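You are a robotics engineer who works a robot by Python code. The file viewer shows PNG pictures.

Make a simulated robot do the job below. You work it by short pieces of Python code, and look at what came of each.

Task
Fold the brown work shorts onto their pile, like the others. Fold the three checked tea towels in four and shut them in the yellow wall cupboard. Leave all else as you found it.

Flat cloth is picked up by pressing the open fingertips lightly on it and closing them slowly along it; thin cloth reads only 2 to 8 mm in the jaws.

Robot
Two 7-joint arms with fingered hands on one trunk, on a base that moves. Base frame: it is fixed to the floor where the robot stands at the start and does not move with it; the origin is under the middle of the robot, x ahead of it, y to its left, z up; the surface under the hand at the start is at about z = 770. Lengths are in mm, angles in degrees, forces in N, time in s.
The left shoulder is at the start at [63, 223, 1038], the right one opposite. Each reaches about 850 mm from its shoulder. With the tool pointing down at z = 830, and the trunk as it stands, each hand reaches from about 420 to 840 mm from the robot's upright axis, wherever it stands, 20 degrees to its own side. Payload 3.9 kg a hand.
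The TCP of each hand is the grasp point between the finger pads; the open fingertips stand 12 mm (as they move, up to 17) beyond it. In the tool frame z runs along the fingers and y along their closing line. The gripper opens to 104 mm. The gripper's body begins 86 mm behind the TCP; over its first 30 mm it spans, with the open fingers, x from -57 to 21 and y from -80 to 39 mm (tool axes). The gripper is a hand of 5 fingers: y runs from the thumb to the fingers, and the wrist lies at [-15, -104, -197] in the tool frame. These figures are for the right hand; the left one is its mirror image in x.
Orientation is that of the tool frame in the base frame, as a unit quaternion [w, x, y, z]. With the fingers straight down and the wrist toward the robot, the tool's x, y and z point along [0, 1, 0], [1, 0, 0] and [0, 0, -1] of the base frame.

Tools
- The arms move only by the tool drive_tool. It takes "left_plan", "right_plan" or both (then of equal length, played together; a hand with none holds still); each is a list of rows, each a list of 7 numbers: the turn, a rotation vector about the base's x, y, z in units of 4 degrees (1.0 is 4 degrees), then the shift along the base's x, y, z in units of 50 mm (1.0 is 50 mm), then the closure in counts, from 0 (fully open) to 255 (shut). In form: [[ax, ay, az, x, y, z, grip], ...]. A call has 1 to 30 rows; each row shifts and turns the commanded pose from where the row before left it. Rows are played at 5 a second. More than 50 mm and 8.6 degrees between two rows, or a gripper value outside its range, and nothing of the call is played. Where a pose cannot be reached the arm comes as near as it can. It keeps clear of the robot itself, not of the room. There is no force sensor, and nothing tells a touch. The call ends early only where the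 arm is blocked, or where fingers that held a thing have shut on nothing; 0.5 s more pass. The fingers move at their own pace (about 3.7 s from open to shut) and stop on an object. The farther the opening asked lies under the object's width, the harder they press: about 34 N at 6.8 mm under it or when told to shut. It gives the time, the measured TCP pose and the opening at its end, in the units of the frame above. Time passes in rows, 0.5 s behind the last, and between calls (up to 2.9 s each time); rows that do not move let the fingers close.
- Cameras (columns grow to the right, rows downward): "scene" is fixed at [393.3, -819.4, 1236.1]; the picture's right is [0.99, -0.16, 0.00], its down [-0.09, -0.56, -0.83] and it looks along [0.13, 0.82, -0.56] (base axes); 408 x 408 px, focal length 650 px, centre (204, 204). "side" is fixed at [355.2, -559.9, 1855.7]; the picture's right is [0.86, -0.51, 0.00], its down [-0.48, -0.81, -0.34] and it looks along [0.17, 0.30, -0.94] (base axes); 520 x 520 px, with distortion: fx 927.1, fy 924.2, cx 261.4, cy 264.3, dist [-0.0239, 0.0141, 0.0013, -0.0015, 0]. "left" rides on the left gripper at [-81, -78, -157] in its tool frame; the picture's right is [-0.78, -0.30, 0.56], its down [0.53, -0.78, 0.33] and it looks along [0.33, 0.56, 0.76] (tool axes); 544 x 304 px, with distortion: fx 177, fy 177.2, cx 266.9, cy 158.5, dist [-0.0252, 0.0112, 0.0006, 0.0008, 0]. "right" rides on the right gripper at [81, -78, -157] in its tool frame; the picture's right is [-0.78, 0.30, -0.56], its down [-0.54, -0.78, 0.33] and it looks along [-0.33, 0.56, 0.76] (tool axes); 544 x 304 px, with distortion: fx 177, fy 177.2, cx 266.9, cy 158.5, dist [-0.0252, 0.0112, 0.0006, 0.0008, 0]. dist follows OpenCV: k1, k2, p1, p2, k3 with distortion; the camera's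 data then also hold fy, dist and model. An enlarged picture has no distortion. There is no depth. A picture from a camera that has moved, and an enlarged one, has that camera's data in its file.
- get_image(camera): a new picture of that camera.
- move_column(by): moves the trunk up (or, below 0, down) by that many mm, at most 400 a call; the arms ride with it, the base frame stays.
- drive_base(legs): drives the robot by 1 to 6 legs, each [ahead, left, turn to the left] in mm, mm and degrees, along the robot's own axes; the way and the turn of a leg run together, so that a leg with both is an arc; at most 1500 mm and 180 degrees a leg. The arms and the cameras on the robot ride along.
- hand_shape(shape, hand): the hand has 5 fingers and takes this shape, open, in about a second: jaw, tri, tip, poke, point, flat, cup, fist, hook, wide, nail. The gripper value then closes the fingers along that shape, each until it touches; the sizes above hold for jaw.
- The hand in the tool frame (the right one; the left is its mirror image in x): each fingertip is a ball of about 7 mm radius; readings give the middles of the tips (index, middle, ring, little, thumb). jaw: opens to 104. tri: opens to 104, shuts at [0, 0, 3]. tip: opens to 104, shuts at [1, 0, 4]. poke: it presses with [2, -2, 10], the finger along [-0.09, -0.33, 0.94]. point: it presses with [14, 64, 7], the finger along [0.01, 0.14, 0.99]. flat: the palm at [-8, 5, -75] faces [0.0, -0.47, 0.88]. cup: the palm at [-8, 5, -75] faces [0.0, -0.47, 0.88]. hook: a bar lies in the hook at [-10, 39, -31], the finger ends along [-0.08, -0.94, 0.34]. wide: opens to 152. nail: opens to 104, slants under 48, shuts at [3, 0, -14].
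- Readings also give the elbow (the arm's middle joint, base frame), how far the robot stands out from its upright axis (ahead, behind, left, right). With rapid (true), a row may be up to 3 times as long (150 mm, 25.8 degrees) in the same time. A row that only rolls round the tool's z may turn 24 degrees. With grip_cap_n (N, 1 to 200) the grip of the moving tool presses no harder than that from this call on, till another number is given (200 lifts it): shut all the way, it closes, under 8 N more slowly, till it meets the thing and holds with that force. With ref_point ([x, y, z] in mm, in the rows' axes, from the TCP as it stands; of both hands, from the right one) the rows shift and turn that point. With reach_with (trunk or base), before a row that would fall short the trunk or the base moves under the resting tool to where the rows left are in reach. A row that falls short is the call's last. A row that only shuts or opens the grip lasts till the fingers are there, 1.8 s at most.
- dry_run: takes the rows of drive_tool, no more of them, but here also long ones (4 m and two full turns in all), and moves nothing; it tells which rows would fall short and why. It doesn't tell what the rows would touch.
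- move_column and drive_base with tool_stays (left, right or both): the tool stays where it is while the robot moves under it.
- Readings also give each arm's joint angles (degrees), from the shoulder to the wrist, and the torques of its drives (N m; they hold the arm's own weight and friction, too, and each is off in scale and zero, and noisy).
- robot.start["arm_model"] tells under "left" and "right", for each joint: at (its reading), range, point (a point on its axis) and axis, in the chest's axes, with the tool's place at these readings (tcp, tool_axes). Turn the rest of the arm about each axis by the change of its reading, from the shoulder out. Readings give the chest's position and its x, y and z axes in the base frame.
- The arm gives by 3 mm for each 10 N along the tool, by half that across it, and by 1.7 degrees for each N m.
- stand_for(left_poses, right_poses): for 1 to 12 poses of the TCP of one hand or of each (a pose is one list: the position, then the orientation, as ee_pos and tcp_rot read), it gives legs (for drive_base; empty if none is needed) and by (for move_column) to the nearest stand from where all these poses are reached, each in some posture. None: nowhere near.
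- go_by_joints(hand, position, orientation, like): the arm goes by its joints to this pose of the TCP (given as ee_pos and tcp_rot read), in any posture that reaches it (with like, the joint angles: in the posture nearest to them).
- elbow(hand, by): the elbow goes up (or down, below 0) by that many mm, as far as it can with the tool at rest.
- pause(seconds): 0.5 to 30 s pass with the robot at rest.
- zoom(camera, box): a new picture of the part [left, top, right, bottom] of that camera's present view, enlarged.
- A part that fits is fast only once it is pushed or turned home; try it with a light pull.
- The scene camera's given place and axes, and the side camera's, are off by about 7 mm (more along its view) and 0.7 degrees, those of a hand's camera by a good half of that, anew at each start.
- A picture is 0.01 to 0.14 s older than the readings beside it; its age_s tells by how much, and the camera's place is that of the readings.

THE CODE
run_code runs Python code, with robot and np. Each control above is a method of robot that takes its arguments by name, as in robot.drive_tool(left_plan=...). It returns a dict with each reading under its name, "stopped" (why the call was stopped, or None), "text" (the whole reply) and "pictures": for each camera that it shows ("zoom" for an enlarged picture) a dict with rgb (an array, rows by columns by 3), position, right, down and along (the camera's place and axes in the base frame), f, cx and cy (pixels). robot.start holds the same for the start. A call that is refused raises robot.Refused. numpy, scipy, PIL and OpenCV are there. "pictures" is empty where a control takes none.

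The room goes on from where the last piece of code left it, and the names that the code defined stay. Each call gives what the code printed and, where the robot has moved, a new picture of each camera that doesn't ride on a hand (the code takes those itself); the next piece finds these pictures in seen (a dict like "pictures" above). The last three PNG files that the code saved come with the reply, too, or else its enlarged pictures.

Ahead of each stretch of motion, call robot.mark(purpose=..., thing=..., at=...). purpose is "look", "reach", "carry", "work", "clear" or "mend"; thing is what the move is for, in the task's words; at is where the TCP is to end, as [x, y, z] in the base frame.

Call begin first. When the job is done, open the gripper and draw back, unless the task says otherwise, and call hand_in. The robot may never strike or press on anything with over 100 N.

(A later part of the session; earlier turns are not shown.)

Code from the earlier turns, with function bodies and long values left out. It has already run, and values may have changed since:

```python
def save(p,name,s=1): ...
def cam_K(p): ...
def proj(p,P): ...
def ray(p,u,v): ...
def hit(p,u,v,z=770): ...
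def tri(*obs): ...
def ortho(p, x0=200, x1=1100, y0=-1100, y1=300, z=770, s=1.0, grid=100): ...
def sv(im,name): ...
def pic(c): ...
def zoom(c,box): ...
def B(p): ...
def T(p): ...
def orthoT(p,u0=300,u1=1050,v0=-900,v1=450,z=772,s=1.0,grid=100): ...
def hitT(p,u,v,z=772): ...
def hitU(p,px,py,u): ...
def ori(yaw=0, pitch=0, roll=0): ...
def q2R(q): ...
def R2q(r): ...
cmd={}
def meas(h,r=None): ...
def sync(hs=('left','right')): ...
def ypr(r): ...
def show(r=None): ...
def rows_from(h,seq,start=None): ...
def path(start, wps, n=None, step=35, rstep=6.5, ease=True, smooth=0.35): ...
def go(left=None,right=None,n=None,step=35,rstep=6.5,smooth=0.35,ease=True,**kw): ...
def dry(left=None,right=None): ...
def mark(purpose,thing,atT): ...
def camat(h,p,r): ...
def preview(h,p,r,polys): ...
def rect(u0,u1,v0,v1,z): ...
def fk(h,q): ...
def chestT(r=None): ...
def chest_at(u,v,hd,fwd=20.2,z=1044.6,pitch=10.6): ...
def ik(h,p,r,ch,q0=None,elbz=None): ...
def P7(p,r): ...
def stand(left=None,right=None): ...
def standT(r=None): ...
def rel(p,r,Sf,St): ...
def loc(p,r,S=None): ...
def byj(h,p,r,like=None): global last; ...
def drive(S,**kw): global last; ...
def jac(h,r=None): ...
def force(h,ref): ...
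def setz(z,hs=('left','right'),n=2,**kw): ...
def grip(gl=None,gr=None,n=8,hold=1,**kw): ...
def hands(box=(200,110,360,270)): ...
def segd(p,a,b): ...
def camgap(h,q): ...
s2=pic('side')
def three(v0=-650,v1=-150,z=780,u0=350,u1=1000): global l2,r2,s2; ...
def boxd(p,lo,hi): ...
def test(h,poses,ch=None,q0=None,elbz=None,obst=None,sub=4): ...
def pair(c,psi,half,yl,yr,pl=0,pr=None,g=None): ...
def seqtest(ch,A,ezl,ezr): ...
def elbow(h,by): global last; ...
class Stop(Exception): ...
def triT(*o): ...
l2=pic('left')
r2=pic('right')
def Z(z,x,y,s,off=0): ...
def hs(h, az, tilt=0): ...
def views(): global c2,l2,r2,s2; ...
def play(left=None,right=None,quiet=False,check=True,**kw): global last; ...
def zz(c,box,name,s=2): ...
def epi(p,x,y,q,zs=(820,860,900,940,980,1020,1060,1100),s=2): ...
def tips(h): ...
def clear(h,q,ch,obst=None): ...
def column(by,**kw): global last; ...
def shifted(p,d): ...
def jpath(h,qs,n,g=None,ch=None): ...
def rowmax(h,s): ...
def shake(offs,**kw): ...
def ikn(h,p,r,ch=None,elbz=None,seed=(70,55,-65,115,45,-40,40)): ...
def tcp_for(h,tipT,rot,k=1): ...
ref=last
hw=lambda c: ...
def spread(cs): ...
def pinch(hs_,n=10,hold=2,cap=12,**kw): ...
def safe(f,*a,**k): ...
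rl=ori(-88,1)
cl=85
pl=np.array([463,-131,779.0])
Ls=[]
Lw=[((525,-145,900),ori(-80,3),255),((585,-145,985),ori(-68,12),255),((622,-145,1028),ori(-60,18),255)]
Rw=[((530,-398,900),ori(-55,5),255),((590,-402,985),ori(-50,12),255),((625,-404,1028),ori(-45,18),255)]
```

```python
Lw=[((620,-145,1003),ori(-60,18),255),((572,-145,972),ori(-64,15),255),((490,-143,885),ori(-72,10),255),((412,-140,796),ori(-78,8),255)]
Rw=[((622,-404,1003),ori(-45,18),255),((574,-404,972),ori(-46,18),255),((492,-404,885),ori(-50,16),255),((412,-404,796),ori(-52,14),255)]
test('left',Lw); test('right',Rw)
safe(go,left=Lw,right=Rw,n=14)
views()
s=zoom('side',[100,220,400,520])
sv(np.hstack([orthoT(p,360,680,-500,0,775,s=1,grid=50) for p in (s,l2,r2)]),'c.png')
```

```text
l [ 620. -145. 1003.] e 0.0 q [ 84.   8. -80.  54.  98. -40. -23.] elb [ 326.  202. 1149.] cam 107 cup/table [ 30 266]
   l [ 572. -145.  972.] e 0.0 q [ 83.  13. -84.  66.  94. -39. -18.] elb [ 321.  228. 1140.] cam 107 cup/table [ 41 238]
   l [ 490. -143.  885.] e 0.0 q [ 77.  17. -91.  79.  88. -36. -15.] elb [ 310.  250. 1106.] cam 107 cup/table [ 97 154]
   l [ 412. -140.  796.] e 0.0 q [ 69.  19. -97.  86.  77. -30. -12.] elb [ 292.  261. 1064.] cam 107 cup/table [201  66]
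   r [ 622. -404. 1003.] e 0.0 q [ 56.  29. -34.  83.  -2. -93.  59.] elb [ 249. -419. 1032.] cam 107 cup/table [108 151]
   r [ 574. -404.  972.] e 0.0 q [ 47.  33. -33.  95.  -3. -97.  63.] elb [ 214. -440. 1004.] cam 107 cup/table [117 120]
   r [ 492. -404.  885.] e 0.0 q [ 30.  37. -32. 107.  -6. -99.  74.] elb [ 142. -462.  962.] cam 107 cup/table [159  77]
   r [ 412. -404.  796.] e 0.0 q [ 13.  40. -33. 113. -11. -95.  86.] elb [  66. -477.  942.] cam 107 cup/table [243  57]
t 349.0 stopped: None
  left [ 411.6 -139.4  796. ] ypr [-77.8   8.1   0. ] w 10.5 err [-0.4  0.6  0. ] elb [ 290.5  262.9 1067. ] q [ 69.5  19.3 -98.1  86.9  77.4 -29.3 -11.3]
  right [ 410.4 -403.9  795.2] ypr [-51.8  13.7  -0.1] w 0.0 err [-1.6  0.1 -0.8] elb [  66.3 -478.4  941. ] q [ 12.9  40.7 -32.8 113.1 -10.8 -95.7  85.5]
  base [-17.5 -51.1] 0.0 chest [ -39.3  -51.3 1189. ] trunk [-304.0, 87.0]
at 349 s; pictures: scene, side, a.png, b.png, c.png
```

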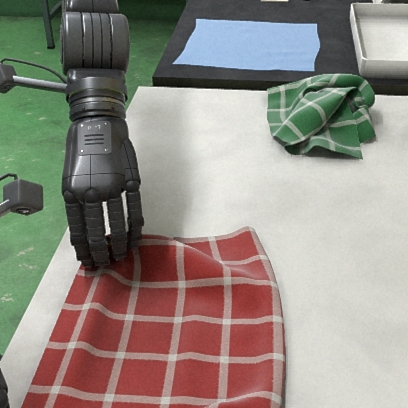

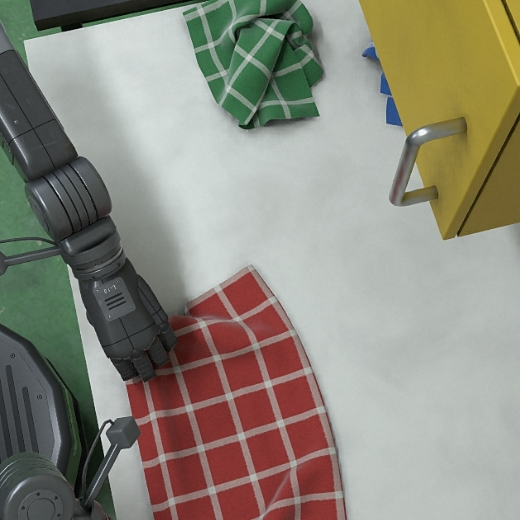

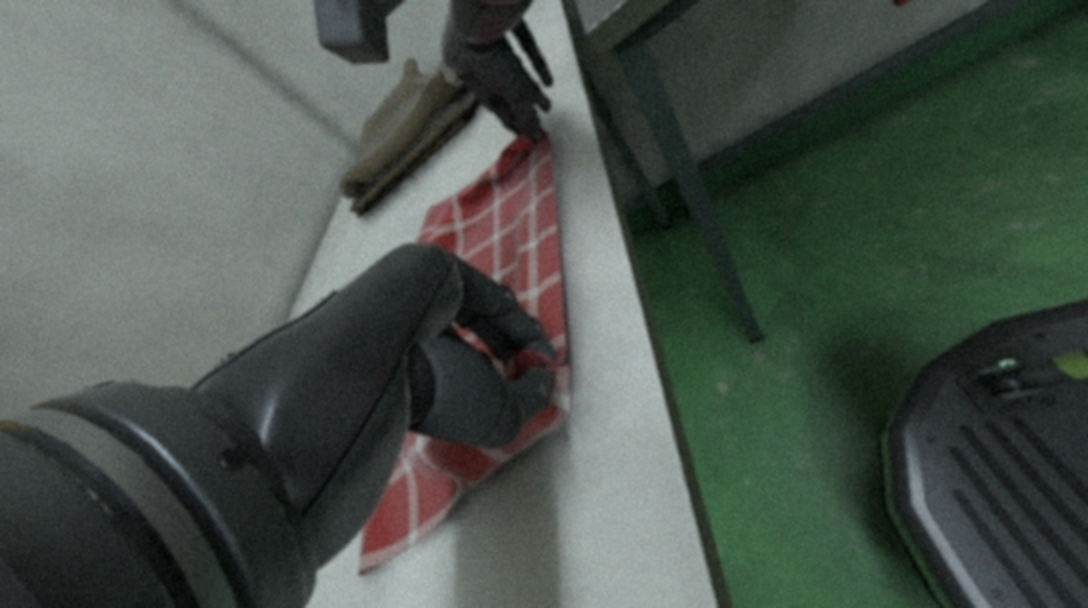

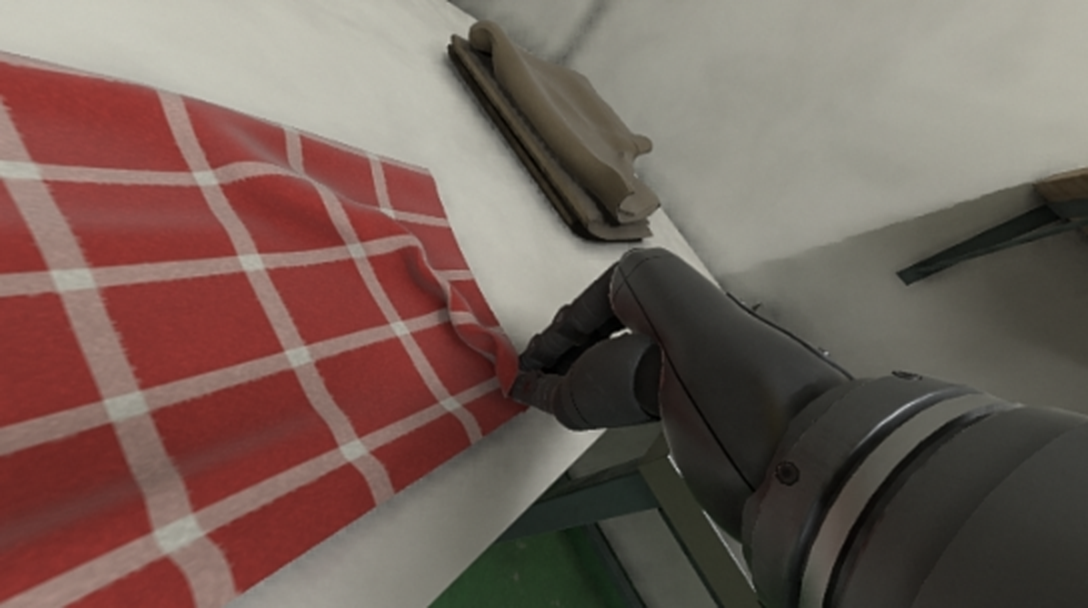

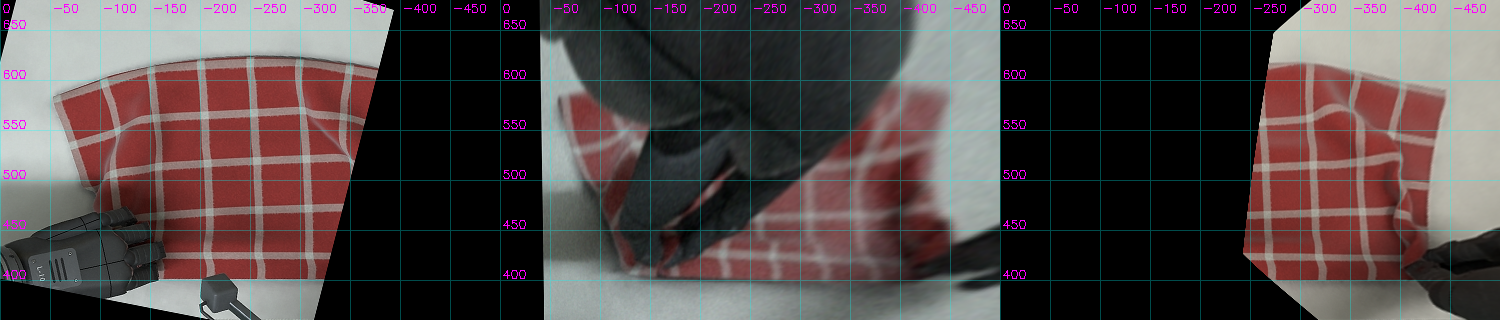

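```python
rl=ori(-80,1); yl=rl.apply([0,1,0]); yl[2]=0; rr=ori(-55,3); yr=rr.apply([0,1,0]); yr[2]=0
a=np.array([412,-138,780.5]); b=np.array([412,-406,786.0])
L=path(cmd['left'],[(a,rl,255)],3); R=path(cmd['right'],[(b,rr,255)],3)
for i in range(1,16):
    c=max(255-13*i,60); L.append((a-yl*(hw(c)-hw(255))*0.9,rl,c))
    c2=max(255-13*i,150); R.append((b+yr*(3.5*i)+[0,0,max(0,i-11)*5],rr,c2))
L+=path(L[-1],[(L[-1][0]+[10,0,35],None,90),((510,-110,850),ori(-30,1),120)],9)
R+=path(R[-1],[(R[-1][0]+[15,0,25],None,140),((510,-420,850),ori(-15,1),120)],9)
play(left=L,right=R)
views()
s=zoom('side',[100,220,400,520])
sv(np.hstack([orthoT(p,360,680,-500,0,775,s=1,grid=50) for p in (s,l2,r2)]),'c.png')
```

```text
t 355.5 stopped: None
  left [ 510.4 -108.7  850.4] ypr [-30.3   1.    0.1] w 55.0 err [0.4 1.3 0.4] elb [ 306.5  236.3 1093. ] q [ 74.5  14.5 -91.9  84.   44.7 -55.2  51.6]
  right [ 508.6 -419.3  848.9] ypr [-14.8   1.1  -0.1] w 53.5 err [-1.4  0.7 -1.1] elb [ 119.1 -510.   996. ] q [ 28.9  47.9 -26.1  98.   30.  -71.8  40.1]
  base [-17.5 -51.1] 0.0 chest [ -38.7  -51.9 1189.7] trunk [-304.0, 87.0]
at 355 s; pictures: scene, side, a.png, b.png, c.png
```

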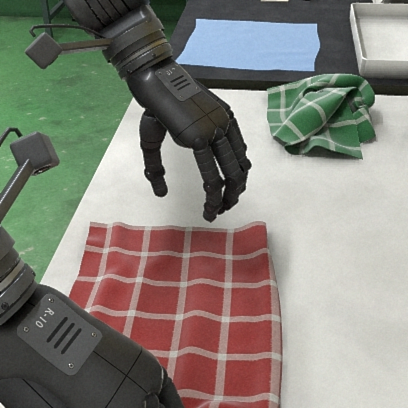

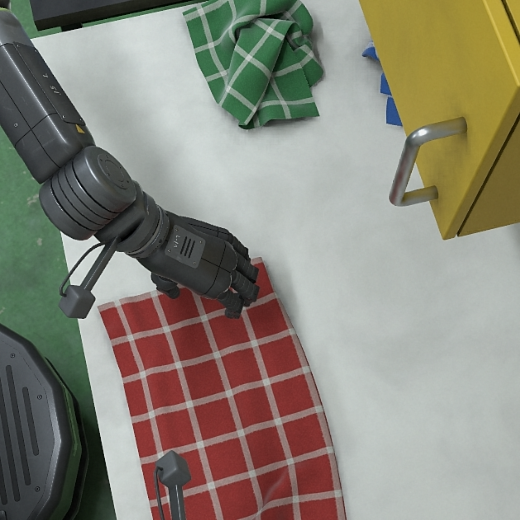

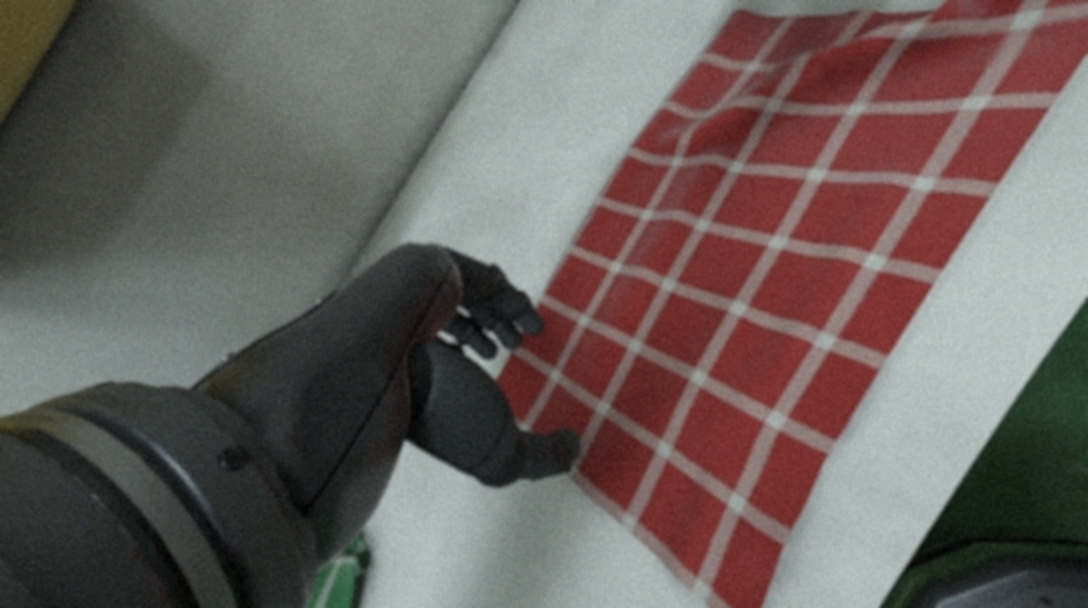

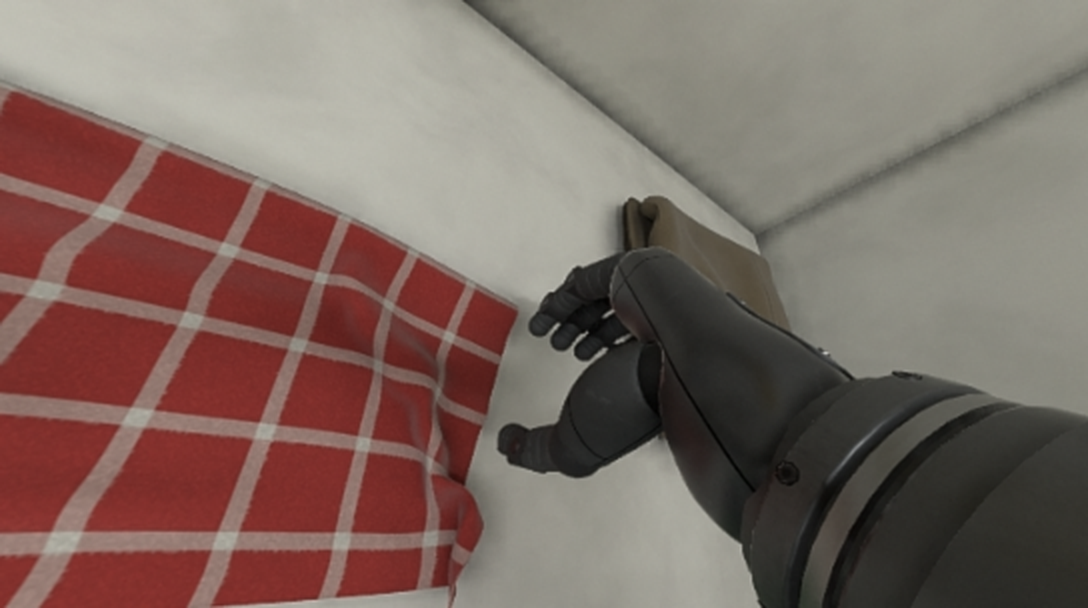

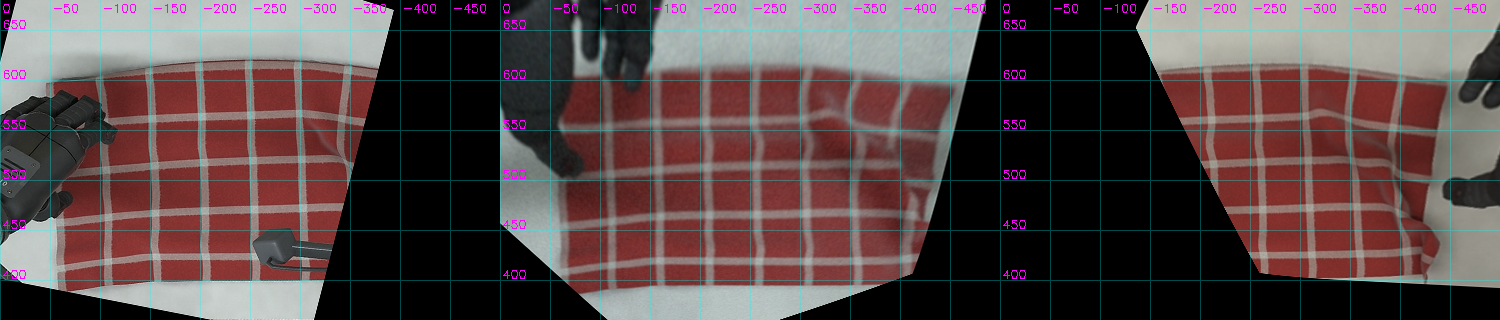

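```python
a=zoom('left',[230,130,400,300]); b=zoom('right',[130,120,300,300])
sv(np.hstack([orthoT(a,420,620,-200,-20,774,s=4,grid=20),orthoT(b,420,620,-460,-280,774,s=4,grid=20)]),'c.png')
save(b,'b.png',2)
```

```text
at 355 s; pictures: c.png, b.png
```

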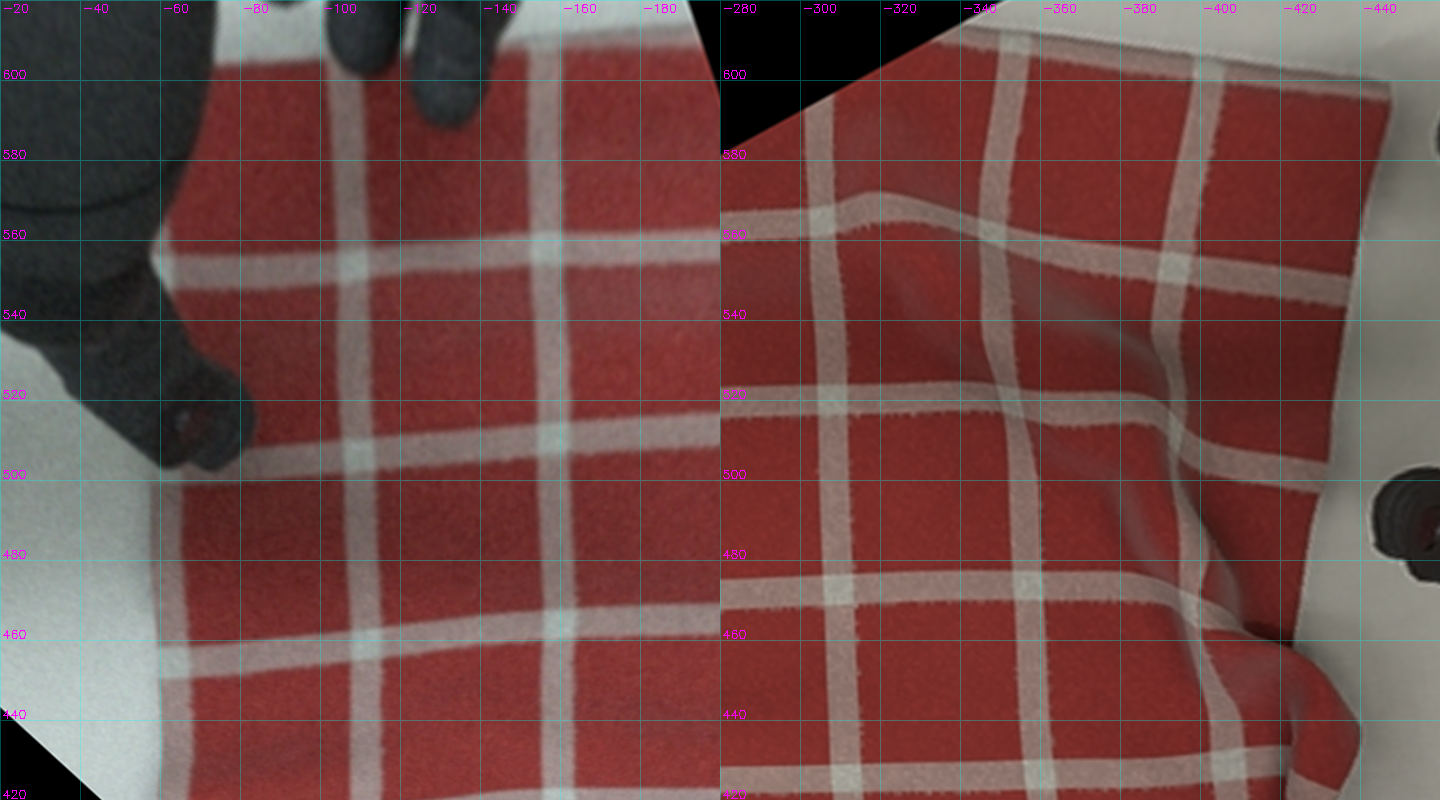

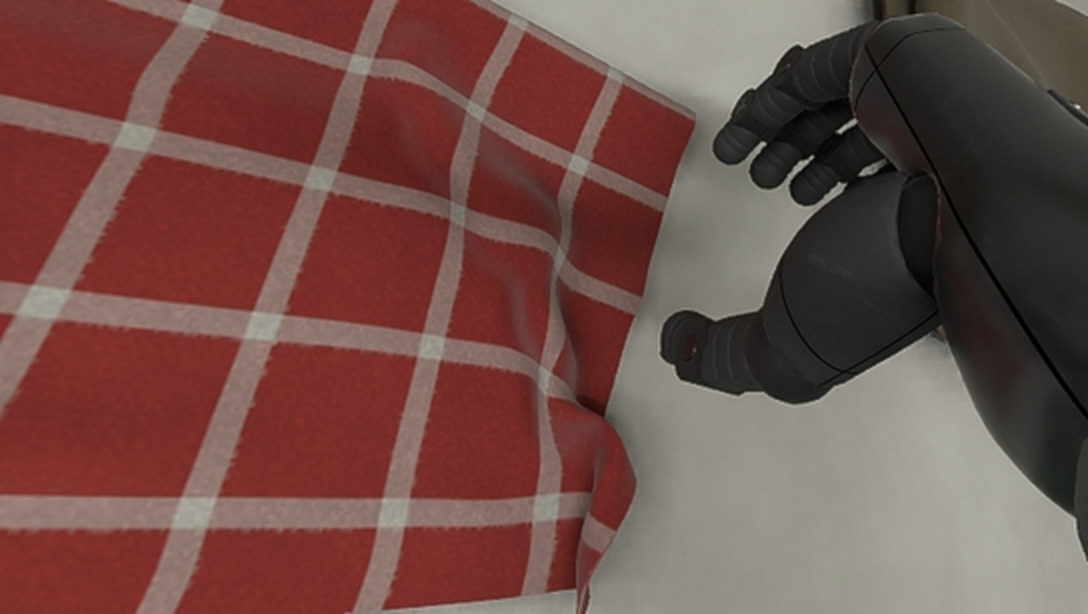

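```python
def tablepinch(spec,n=12,cap=14,shift=None):
    # spec: {hand:(pos,rot,c0)} ; closes along the cloth, easing the press in the last rows
    S={}
    for h,(p,r,c0) in spec.items():
        p=np.array(p,float); d=np.zeros(3) if not shift or h not in shift else np.array(shift[h],float)
        S[h]=[(p+d*min(1,i/n)+[0,0,0 if i<n else (i-n+1)*1.0],r,c0+(255-c0)*min(1,i/n)) for i in range(1,n+4)]
    ok=safe(play,**S,grip_cap_n=cap)
    for h in spec: cmd[h]=(S[h][-1][0],S[h][-1][1],255) if ok else (cmd[h][0],cmd[h][1],255)
    return ok
rl=ori(-2,1); rr=ori(0,1); c0=118
pl=np.array([511.5,-97,779.0]); pr=np.array([518,-390,778.3])
mark('reach','red tea towel',pr)
go(left=[(pl+[0,0,28],rl,c0),(pl,rl,c0)],right=[(pr+[0,0,28],rr,c0),(pr,rr,c0)],n=8,smooth=0.15)
print(force('left',ref)[:3],force('right',ref)[:3]); print(tips('left'),tips('right'))
a,b=hands((150,70,360,280)); sv(np.hstack([a['rgb'],b['rgb']]),'a.png')
```

```text
t 357.4 stopped: None
  left [511.2 -95.6 782.5] ypr [-2.2  0.8 -0. ] w 54.8 err [-0.3  1.4  3.5] elb [ 293.6  198.2 1046. ] q [ 65.8   7.9 -92.4  76.4  28.1 -68.3  80.5]
  right [ 516.  -388.5  782.4] ypr [0.3 1.1 0.1] w 54.8 err [-2.   1.5  4.1] elb [ 119.1 -495.4  980. ] q [ 27.3  44.6 -30.7  89.   35.1 -56.8  24.6]
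  base [-17.5 -51.1] 0.0 chest [ -40.7  -51.1 1189.9] trunk [-304.0, 87.0]
[-7.4  7.3  9. ] [2.8 1.8 3.6]
[[ 544.4 -103.   779. ]
 [ 545.6  -86.   779.2]
 [ 547.   -69.8  783. ]
 [ 549.8  -54.7  794.9]
 [ 476.   -93.8  777.9]] [[ 550.9 -382.2  778.5]
 [ 550.8 -399.2  779.6]
 [ 551.  -416.5  782. ]
 [ 553.1 -431.6  794.6]
 [ 481.5 -389.7  778.4]]
at 357 s; pictures: scene, side, h.png, a.png
```

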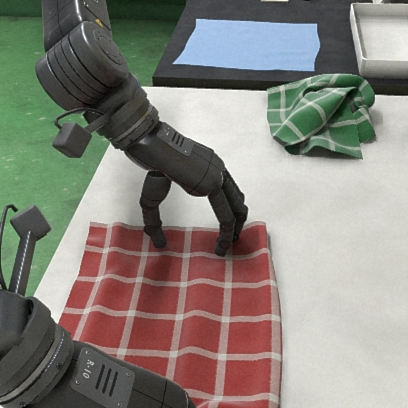

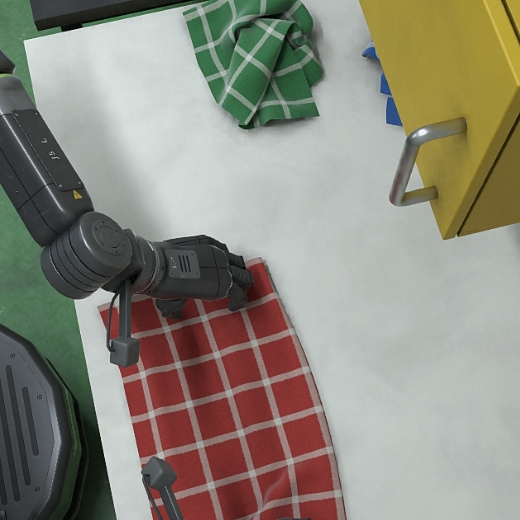

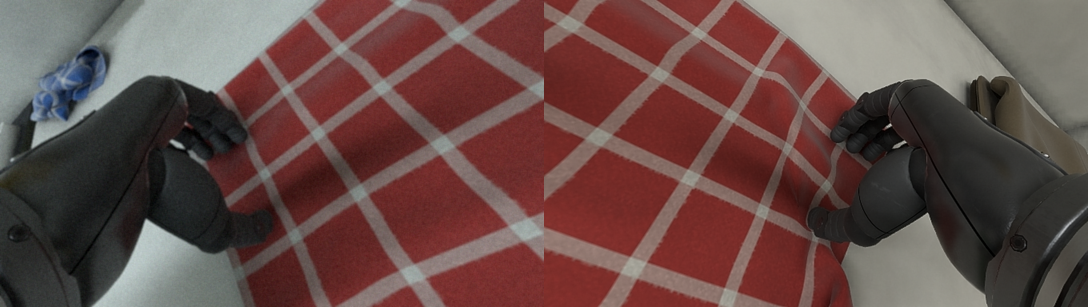

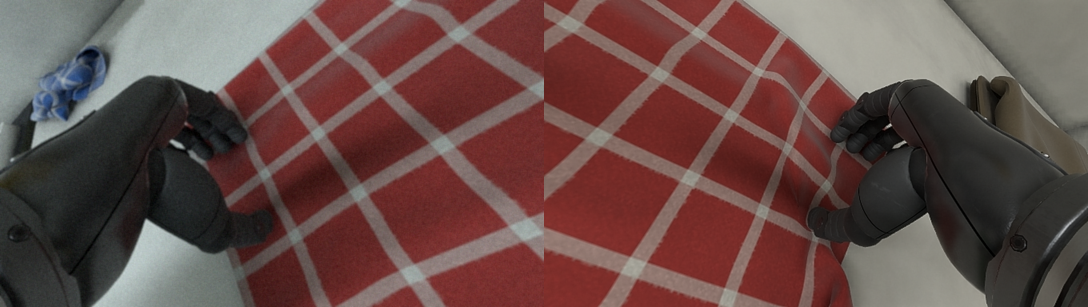

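```python
mark('work','red tea towel',(518,-390,935))
tablepinch({'left':(pl,rl,c0),'right':(pr,rr,c0)},n=12,cap=14)
a,b=hands((150,70,360,280))
sv(np.hstack([orthoT(a,420,620,-200,-20,774,s=3,grid=20),orthoT(b,420,620,-460,-280,774,s=3,grid=20)]),'c.png')
c=zz('scene',[60,170,300,408],'a.png',2)
```

```text
STOPPED stopped in row 2 (right hand): the held thing left the tool; the commanded pose is now the measured one stopped in row 2 (right hand): the held thing left the tool; the commanded pose is now the measured one
t 358.9 stopped: stopped in row 2 (right hand): the held thing left the tool; the commanded pose is now the measured one
  left [513.5 -96.  782. ] ypr [-2.2  1.2  0.1] w 29.8 err [ 2.  1. -1.] elb [ 293.6  198.2 1046. ] q [ 65.8   7.9 -92.5  76.6  27.5 -68.3  80.7]
  right [ 518.7 -388.4  782.5] ypr [0.3 1.1 0.2] w 50.8 err [0.7 1.6 0.2] elb [ 121.  -494.9  980. ] q [ 27.6  44.5 -30.7  88.9  35.2 -56.8  24.5]
  base [-17.5 -51.1] 0.0 chest [ -38.8  -51.9 1189.5] trunk [-304.0, 87.0]
at 359 s; pictures: scene, side, h.png, c.png, a.png
```

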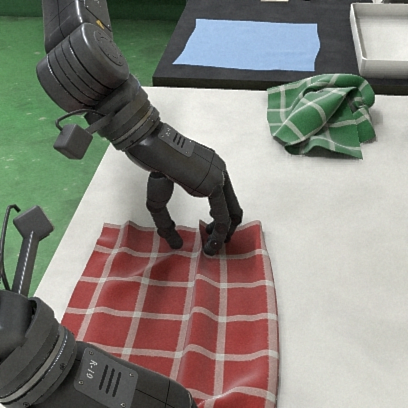

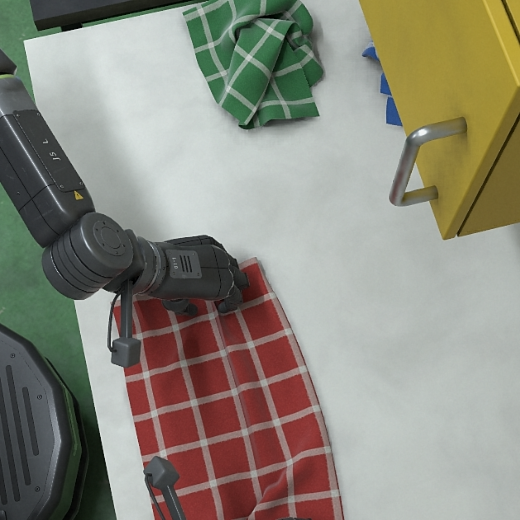

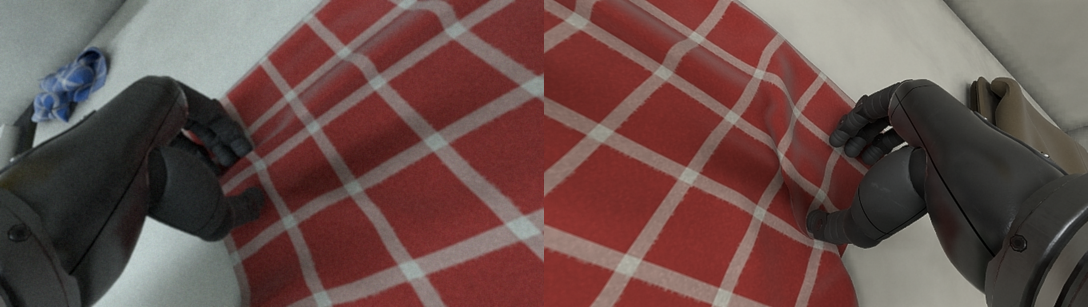

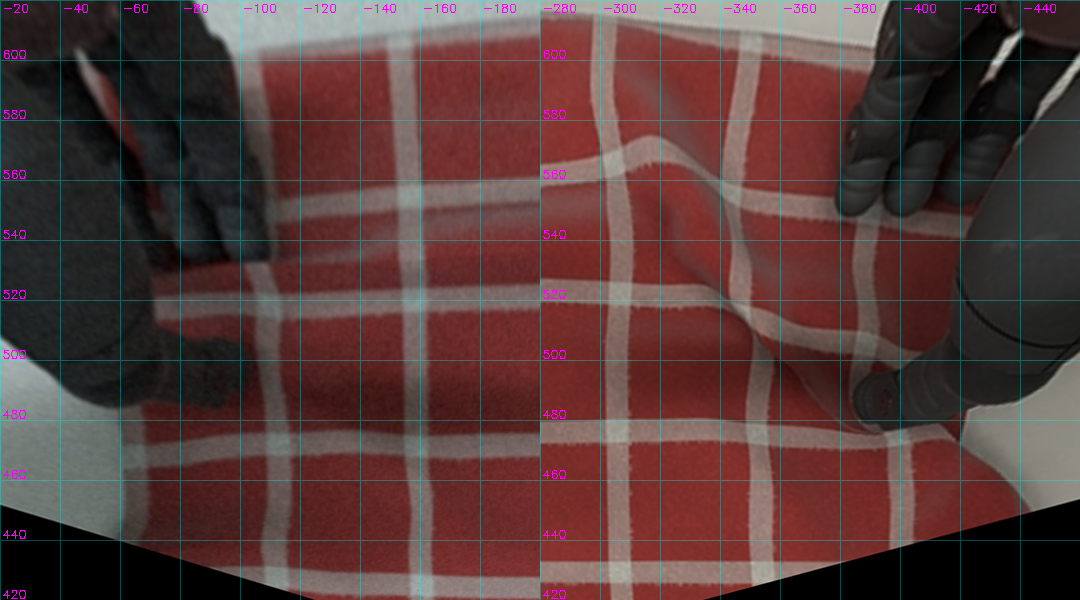

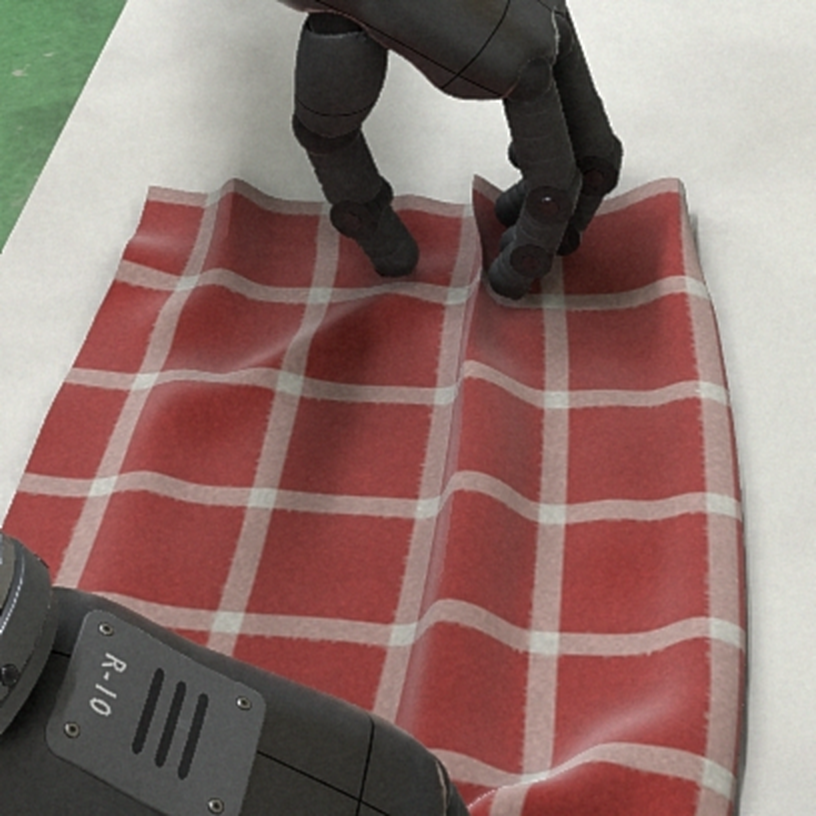

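```python
pl2=np.array([512,-97,779.0]); pr2=np.array([518.5,-390,778.3]); rl=ori(-2,0.5); rr=ori(0,0.7)
cmd['left']=(cmd['left'][0],cmd['left'][1],180); cmd['right']=(cmd['right'][0],cmd['right'][1],130)
N=12; L=[];R=[]
for i in range(0,N+4):
    f=min(1,i/N); dz=0 if i<N else (i-N+1)*1.0
    fl=min(1,i/8); dzl=0 if i<8 else min(4,(i-7)*0.6)
    L.append((pl2+[12*fl,0,dzl],rl,180+75*fl)); R.append((pr2+[22*f,0,dz],rr,130+125*f))
safe(play,left=L,right=R,grip_cap_n=14)
a,b=hands((150,70,360,280))
sv(np.hstack([orthoT(a,420,620,-200,-20,774,s=3,grid=20),orthoT(b,420,620,-460,-280,774,s=3,grid=20)]),'c.png')
c=zz('scene',[60,170,300,408],'a.png',2)
```

```text
t 363.7 stopped: None
  left [522.6 -96.9 782.5] ypr [-2.2  0.3 -0.1] w 5.2 err [-1.4  0.1 -0.5] elb [ 294.9  193.4 1047. ] q [ 66.1   7.  -91.5  73.6  29.2 -67.1  78.5]
  right [ 540.  -390.9  782.7] ypr [ 0.2  1.1 -0.3] w 0.0 err [-0.5 -0.9  0.4] elb [ 138.8 -484.5  980. ] q [ 31.3  42.  -31.7  83.5  35.6 -56.5  21.7]
  base [-17.5 -51.1] 0.0 chest [ -39.   -51.5 1189.6] trunk [-304.0, 87.0]
at 364 s; pictures: scene, side, h.png, c.png, a.png
```

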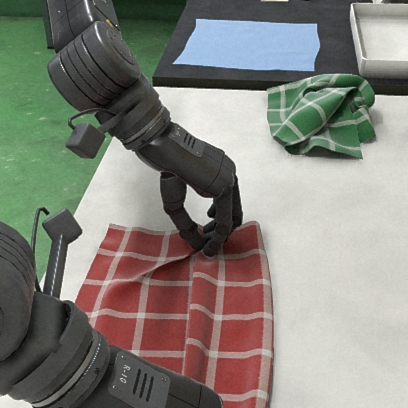

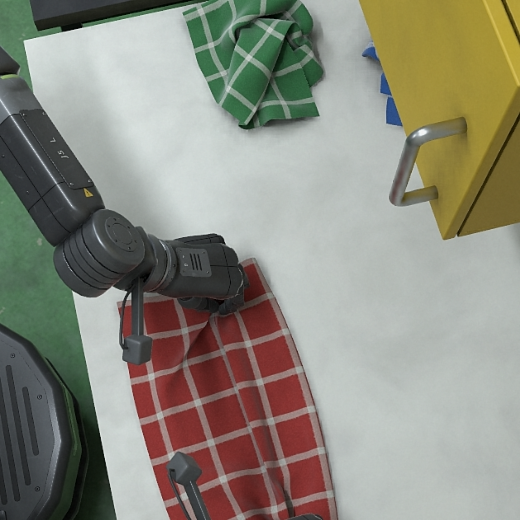

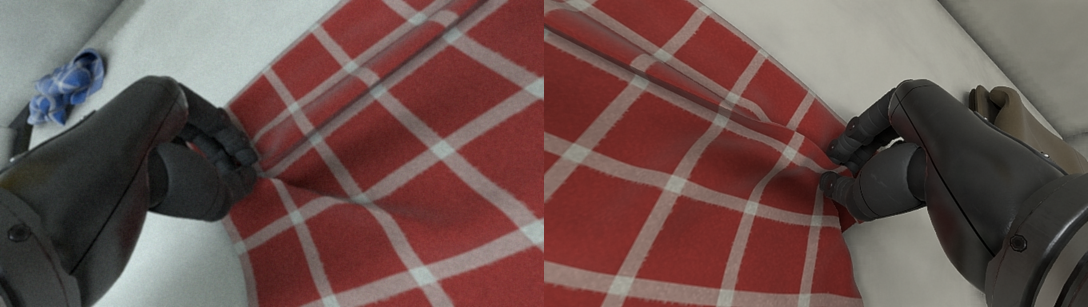

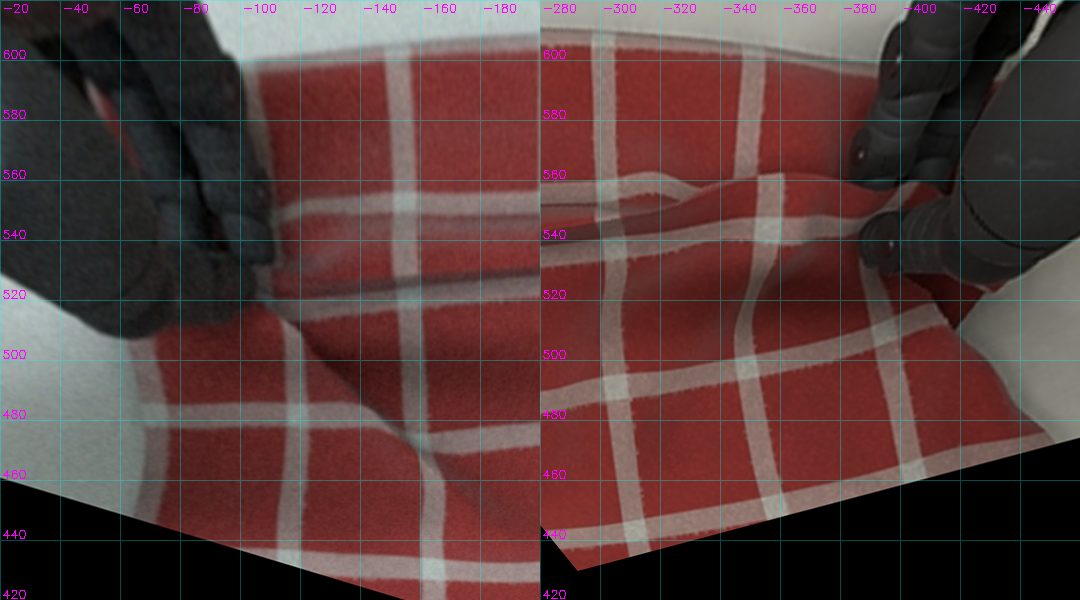

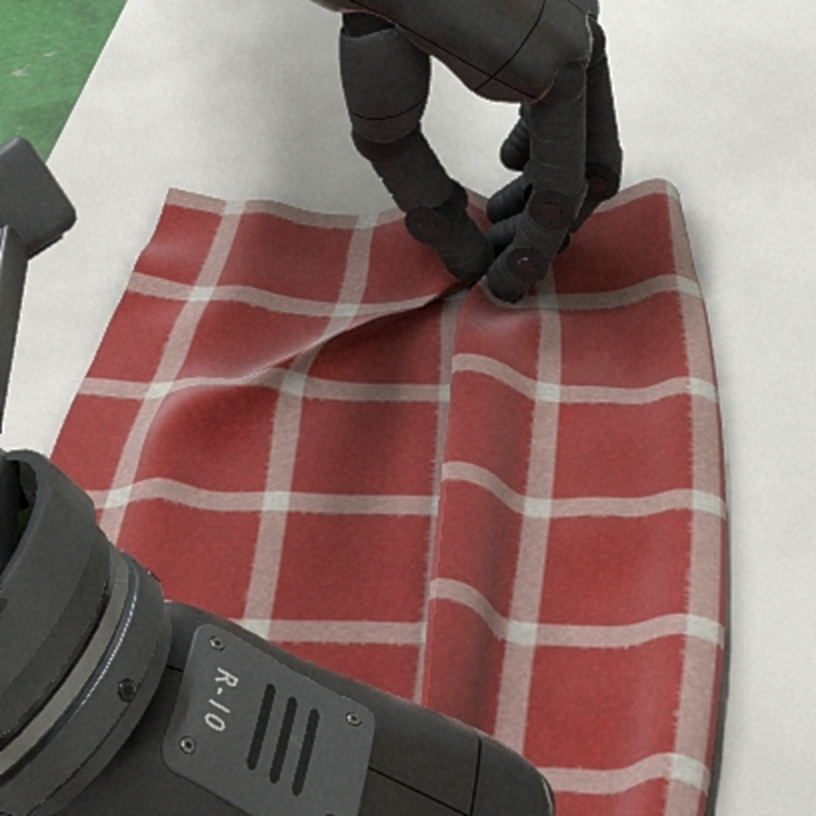

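```python
a,b=cmd['left'][0],cmd['right'][0]
L=[(a+[0,0,2],rl,255),(a+[0,0,6],rl,255)]; R=[(b+[0,0,2],rr,255),(b+[0,0,6],rr,255)]
L+=path(L[-1],[((530,-96,845),None,None)],4); R+=path(R[-1],[((536,-393,845),None,None)],4)
ok=safe(play,left=L,right=R)
a,b=hands((100,40,380,300))
c=zz('scene',[60,130,300,408],'a.png',2)
```

```text
t 366.1 stopped: None
  left [528.7 -96.3 844.1] ypr [-2.2  0.3 -0.1] w 5.2 err [-1.3 -0.3 -0.9] elb [ 305.8  202.7 1077. ] q [ 71.3   8.6 -88.5  78.9  34.3 -72.8  76.1]
  right [ 535.4 -393.6  844.7] ypr [ 0.2  1.  -0.2] w 0.0 err [-0.6 -0.6 -0.3] elb [ 141.3 -500.4 1000. ] q [ 34.   45.6 -29.6  91.   38.9 -64.8  23. ]
  base [-17.5 -51.1] 0.0 chest [ -38.7  -52.  1190.4] trunk [-304.0, 87.0]
at 366 s; pictures: scene, side, h.png, a.png
```

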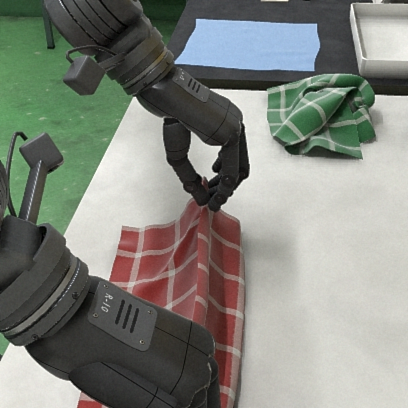

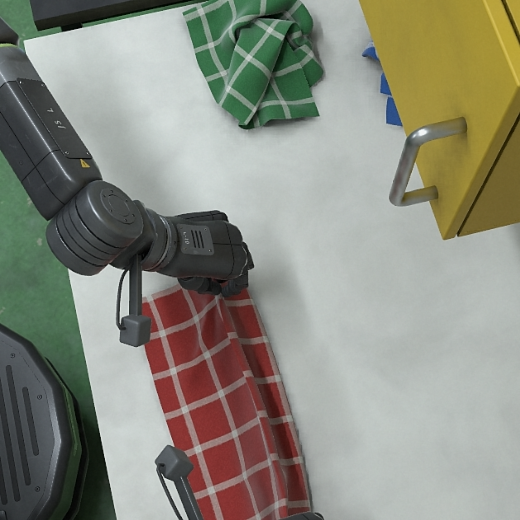

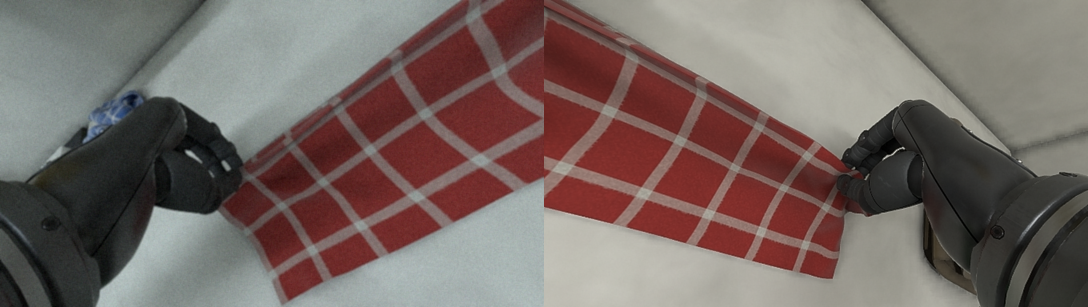

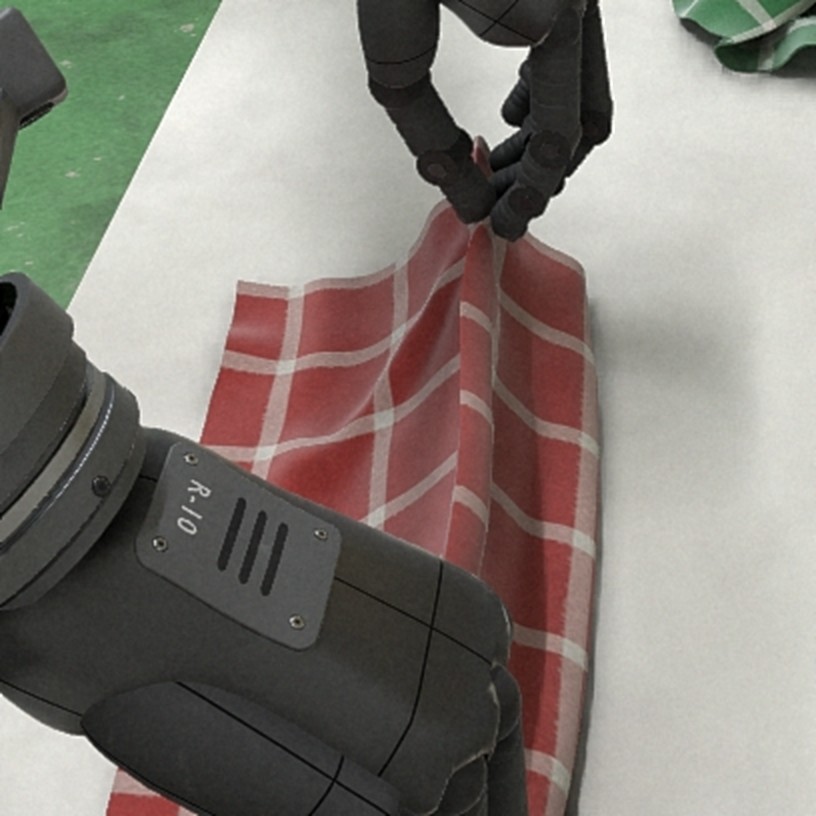

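```python
safe(go,left=[((545,-96,935),None,None)],right=[((545,-393,935),None,None)],n=5)
a=zoom('left',[230,0,544,300]); b=zoom('right',[0,0,314,300]); save(a,'b.png',2); save(b,'c.png',2)
c=zz('scene',[100,100,330,408],'a.png',2)
```

```text
t 367.6 stopped: None
  left [543.7 -95.6 934.4] ypr [-2.2  0.3 -0.1] w 5.2 err [-1.3  0.4 -0.6] elb [ 318.8  204.4 1122. ] q [ 79.2   9.  -83.1  80.8  42.  -79.3  71.1]
  right [ 545.  -393.6  935. ] ypr [ 0.2  1.1 -0.3] w 0.0 err [ 0.  -0.6  0. ] elb [ 167.7 -505.3 1029. ] q [ 43.6  46.7 -27.9  94.1  43.6 -76.6  22.2]
  base [-17.5 -51.1] 0.0 chest [ -38.4  -51.9 1190.2] trunk [-304.0, 87.0]
at 368 s; pictures: scene, side, b.png, c.png, a.png
```

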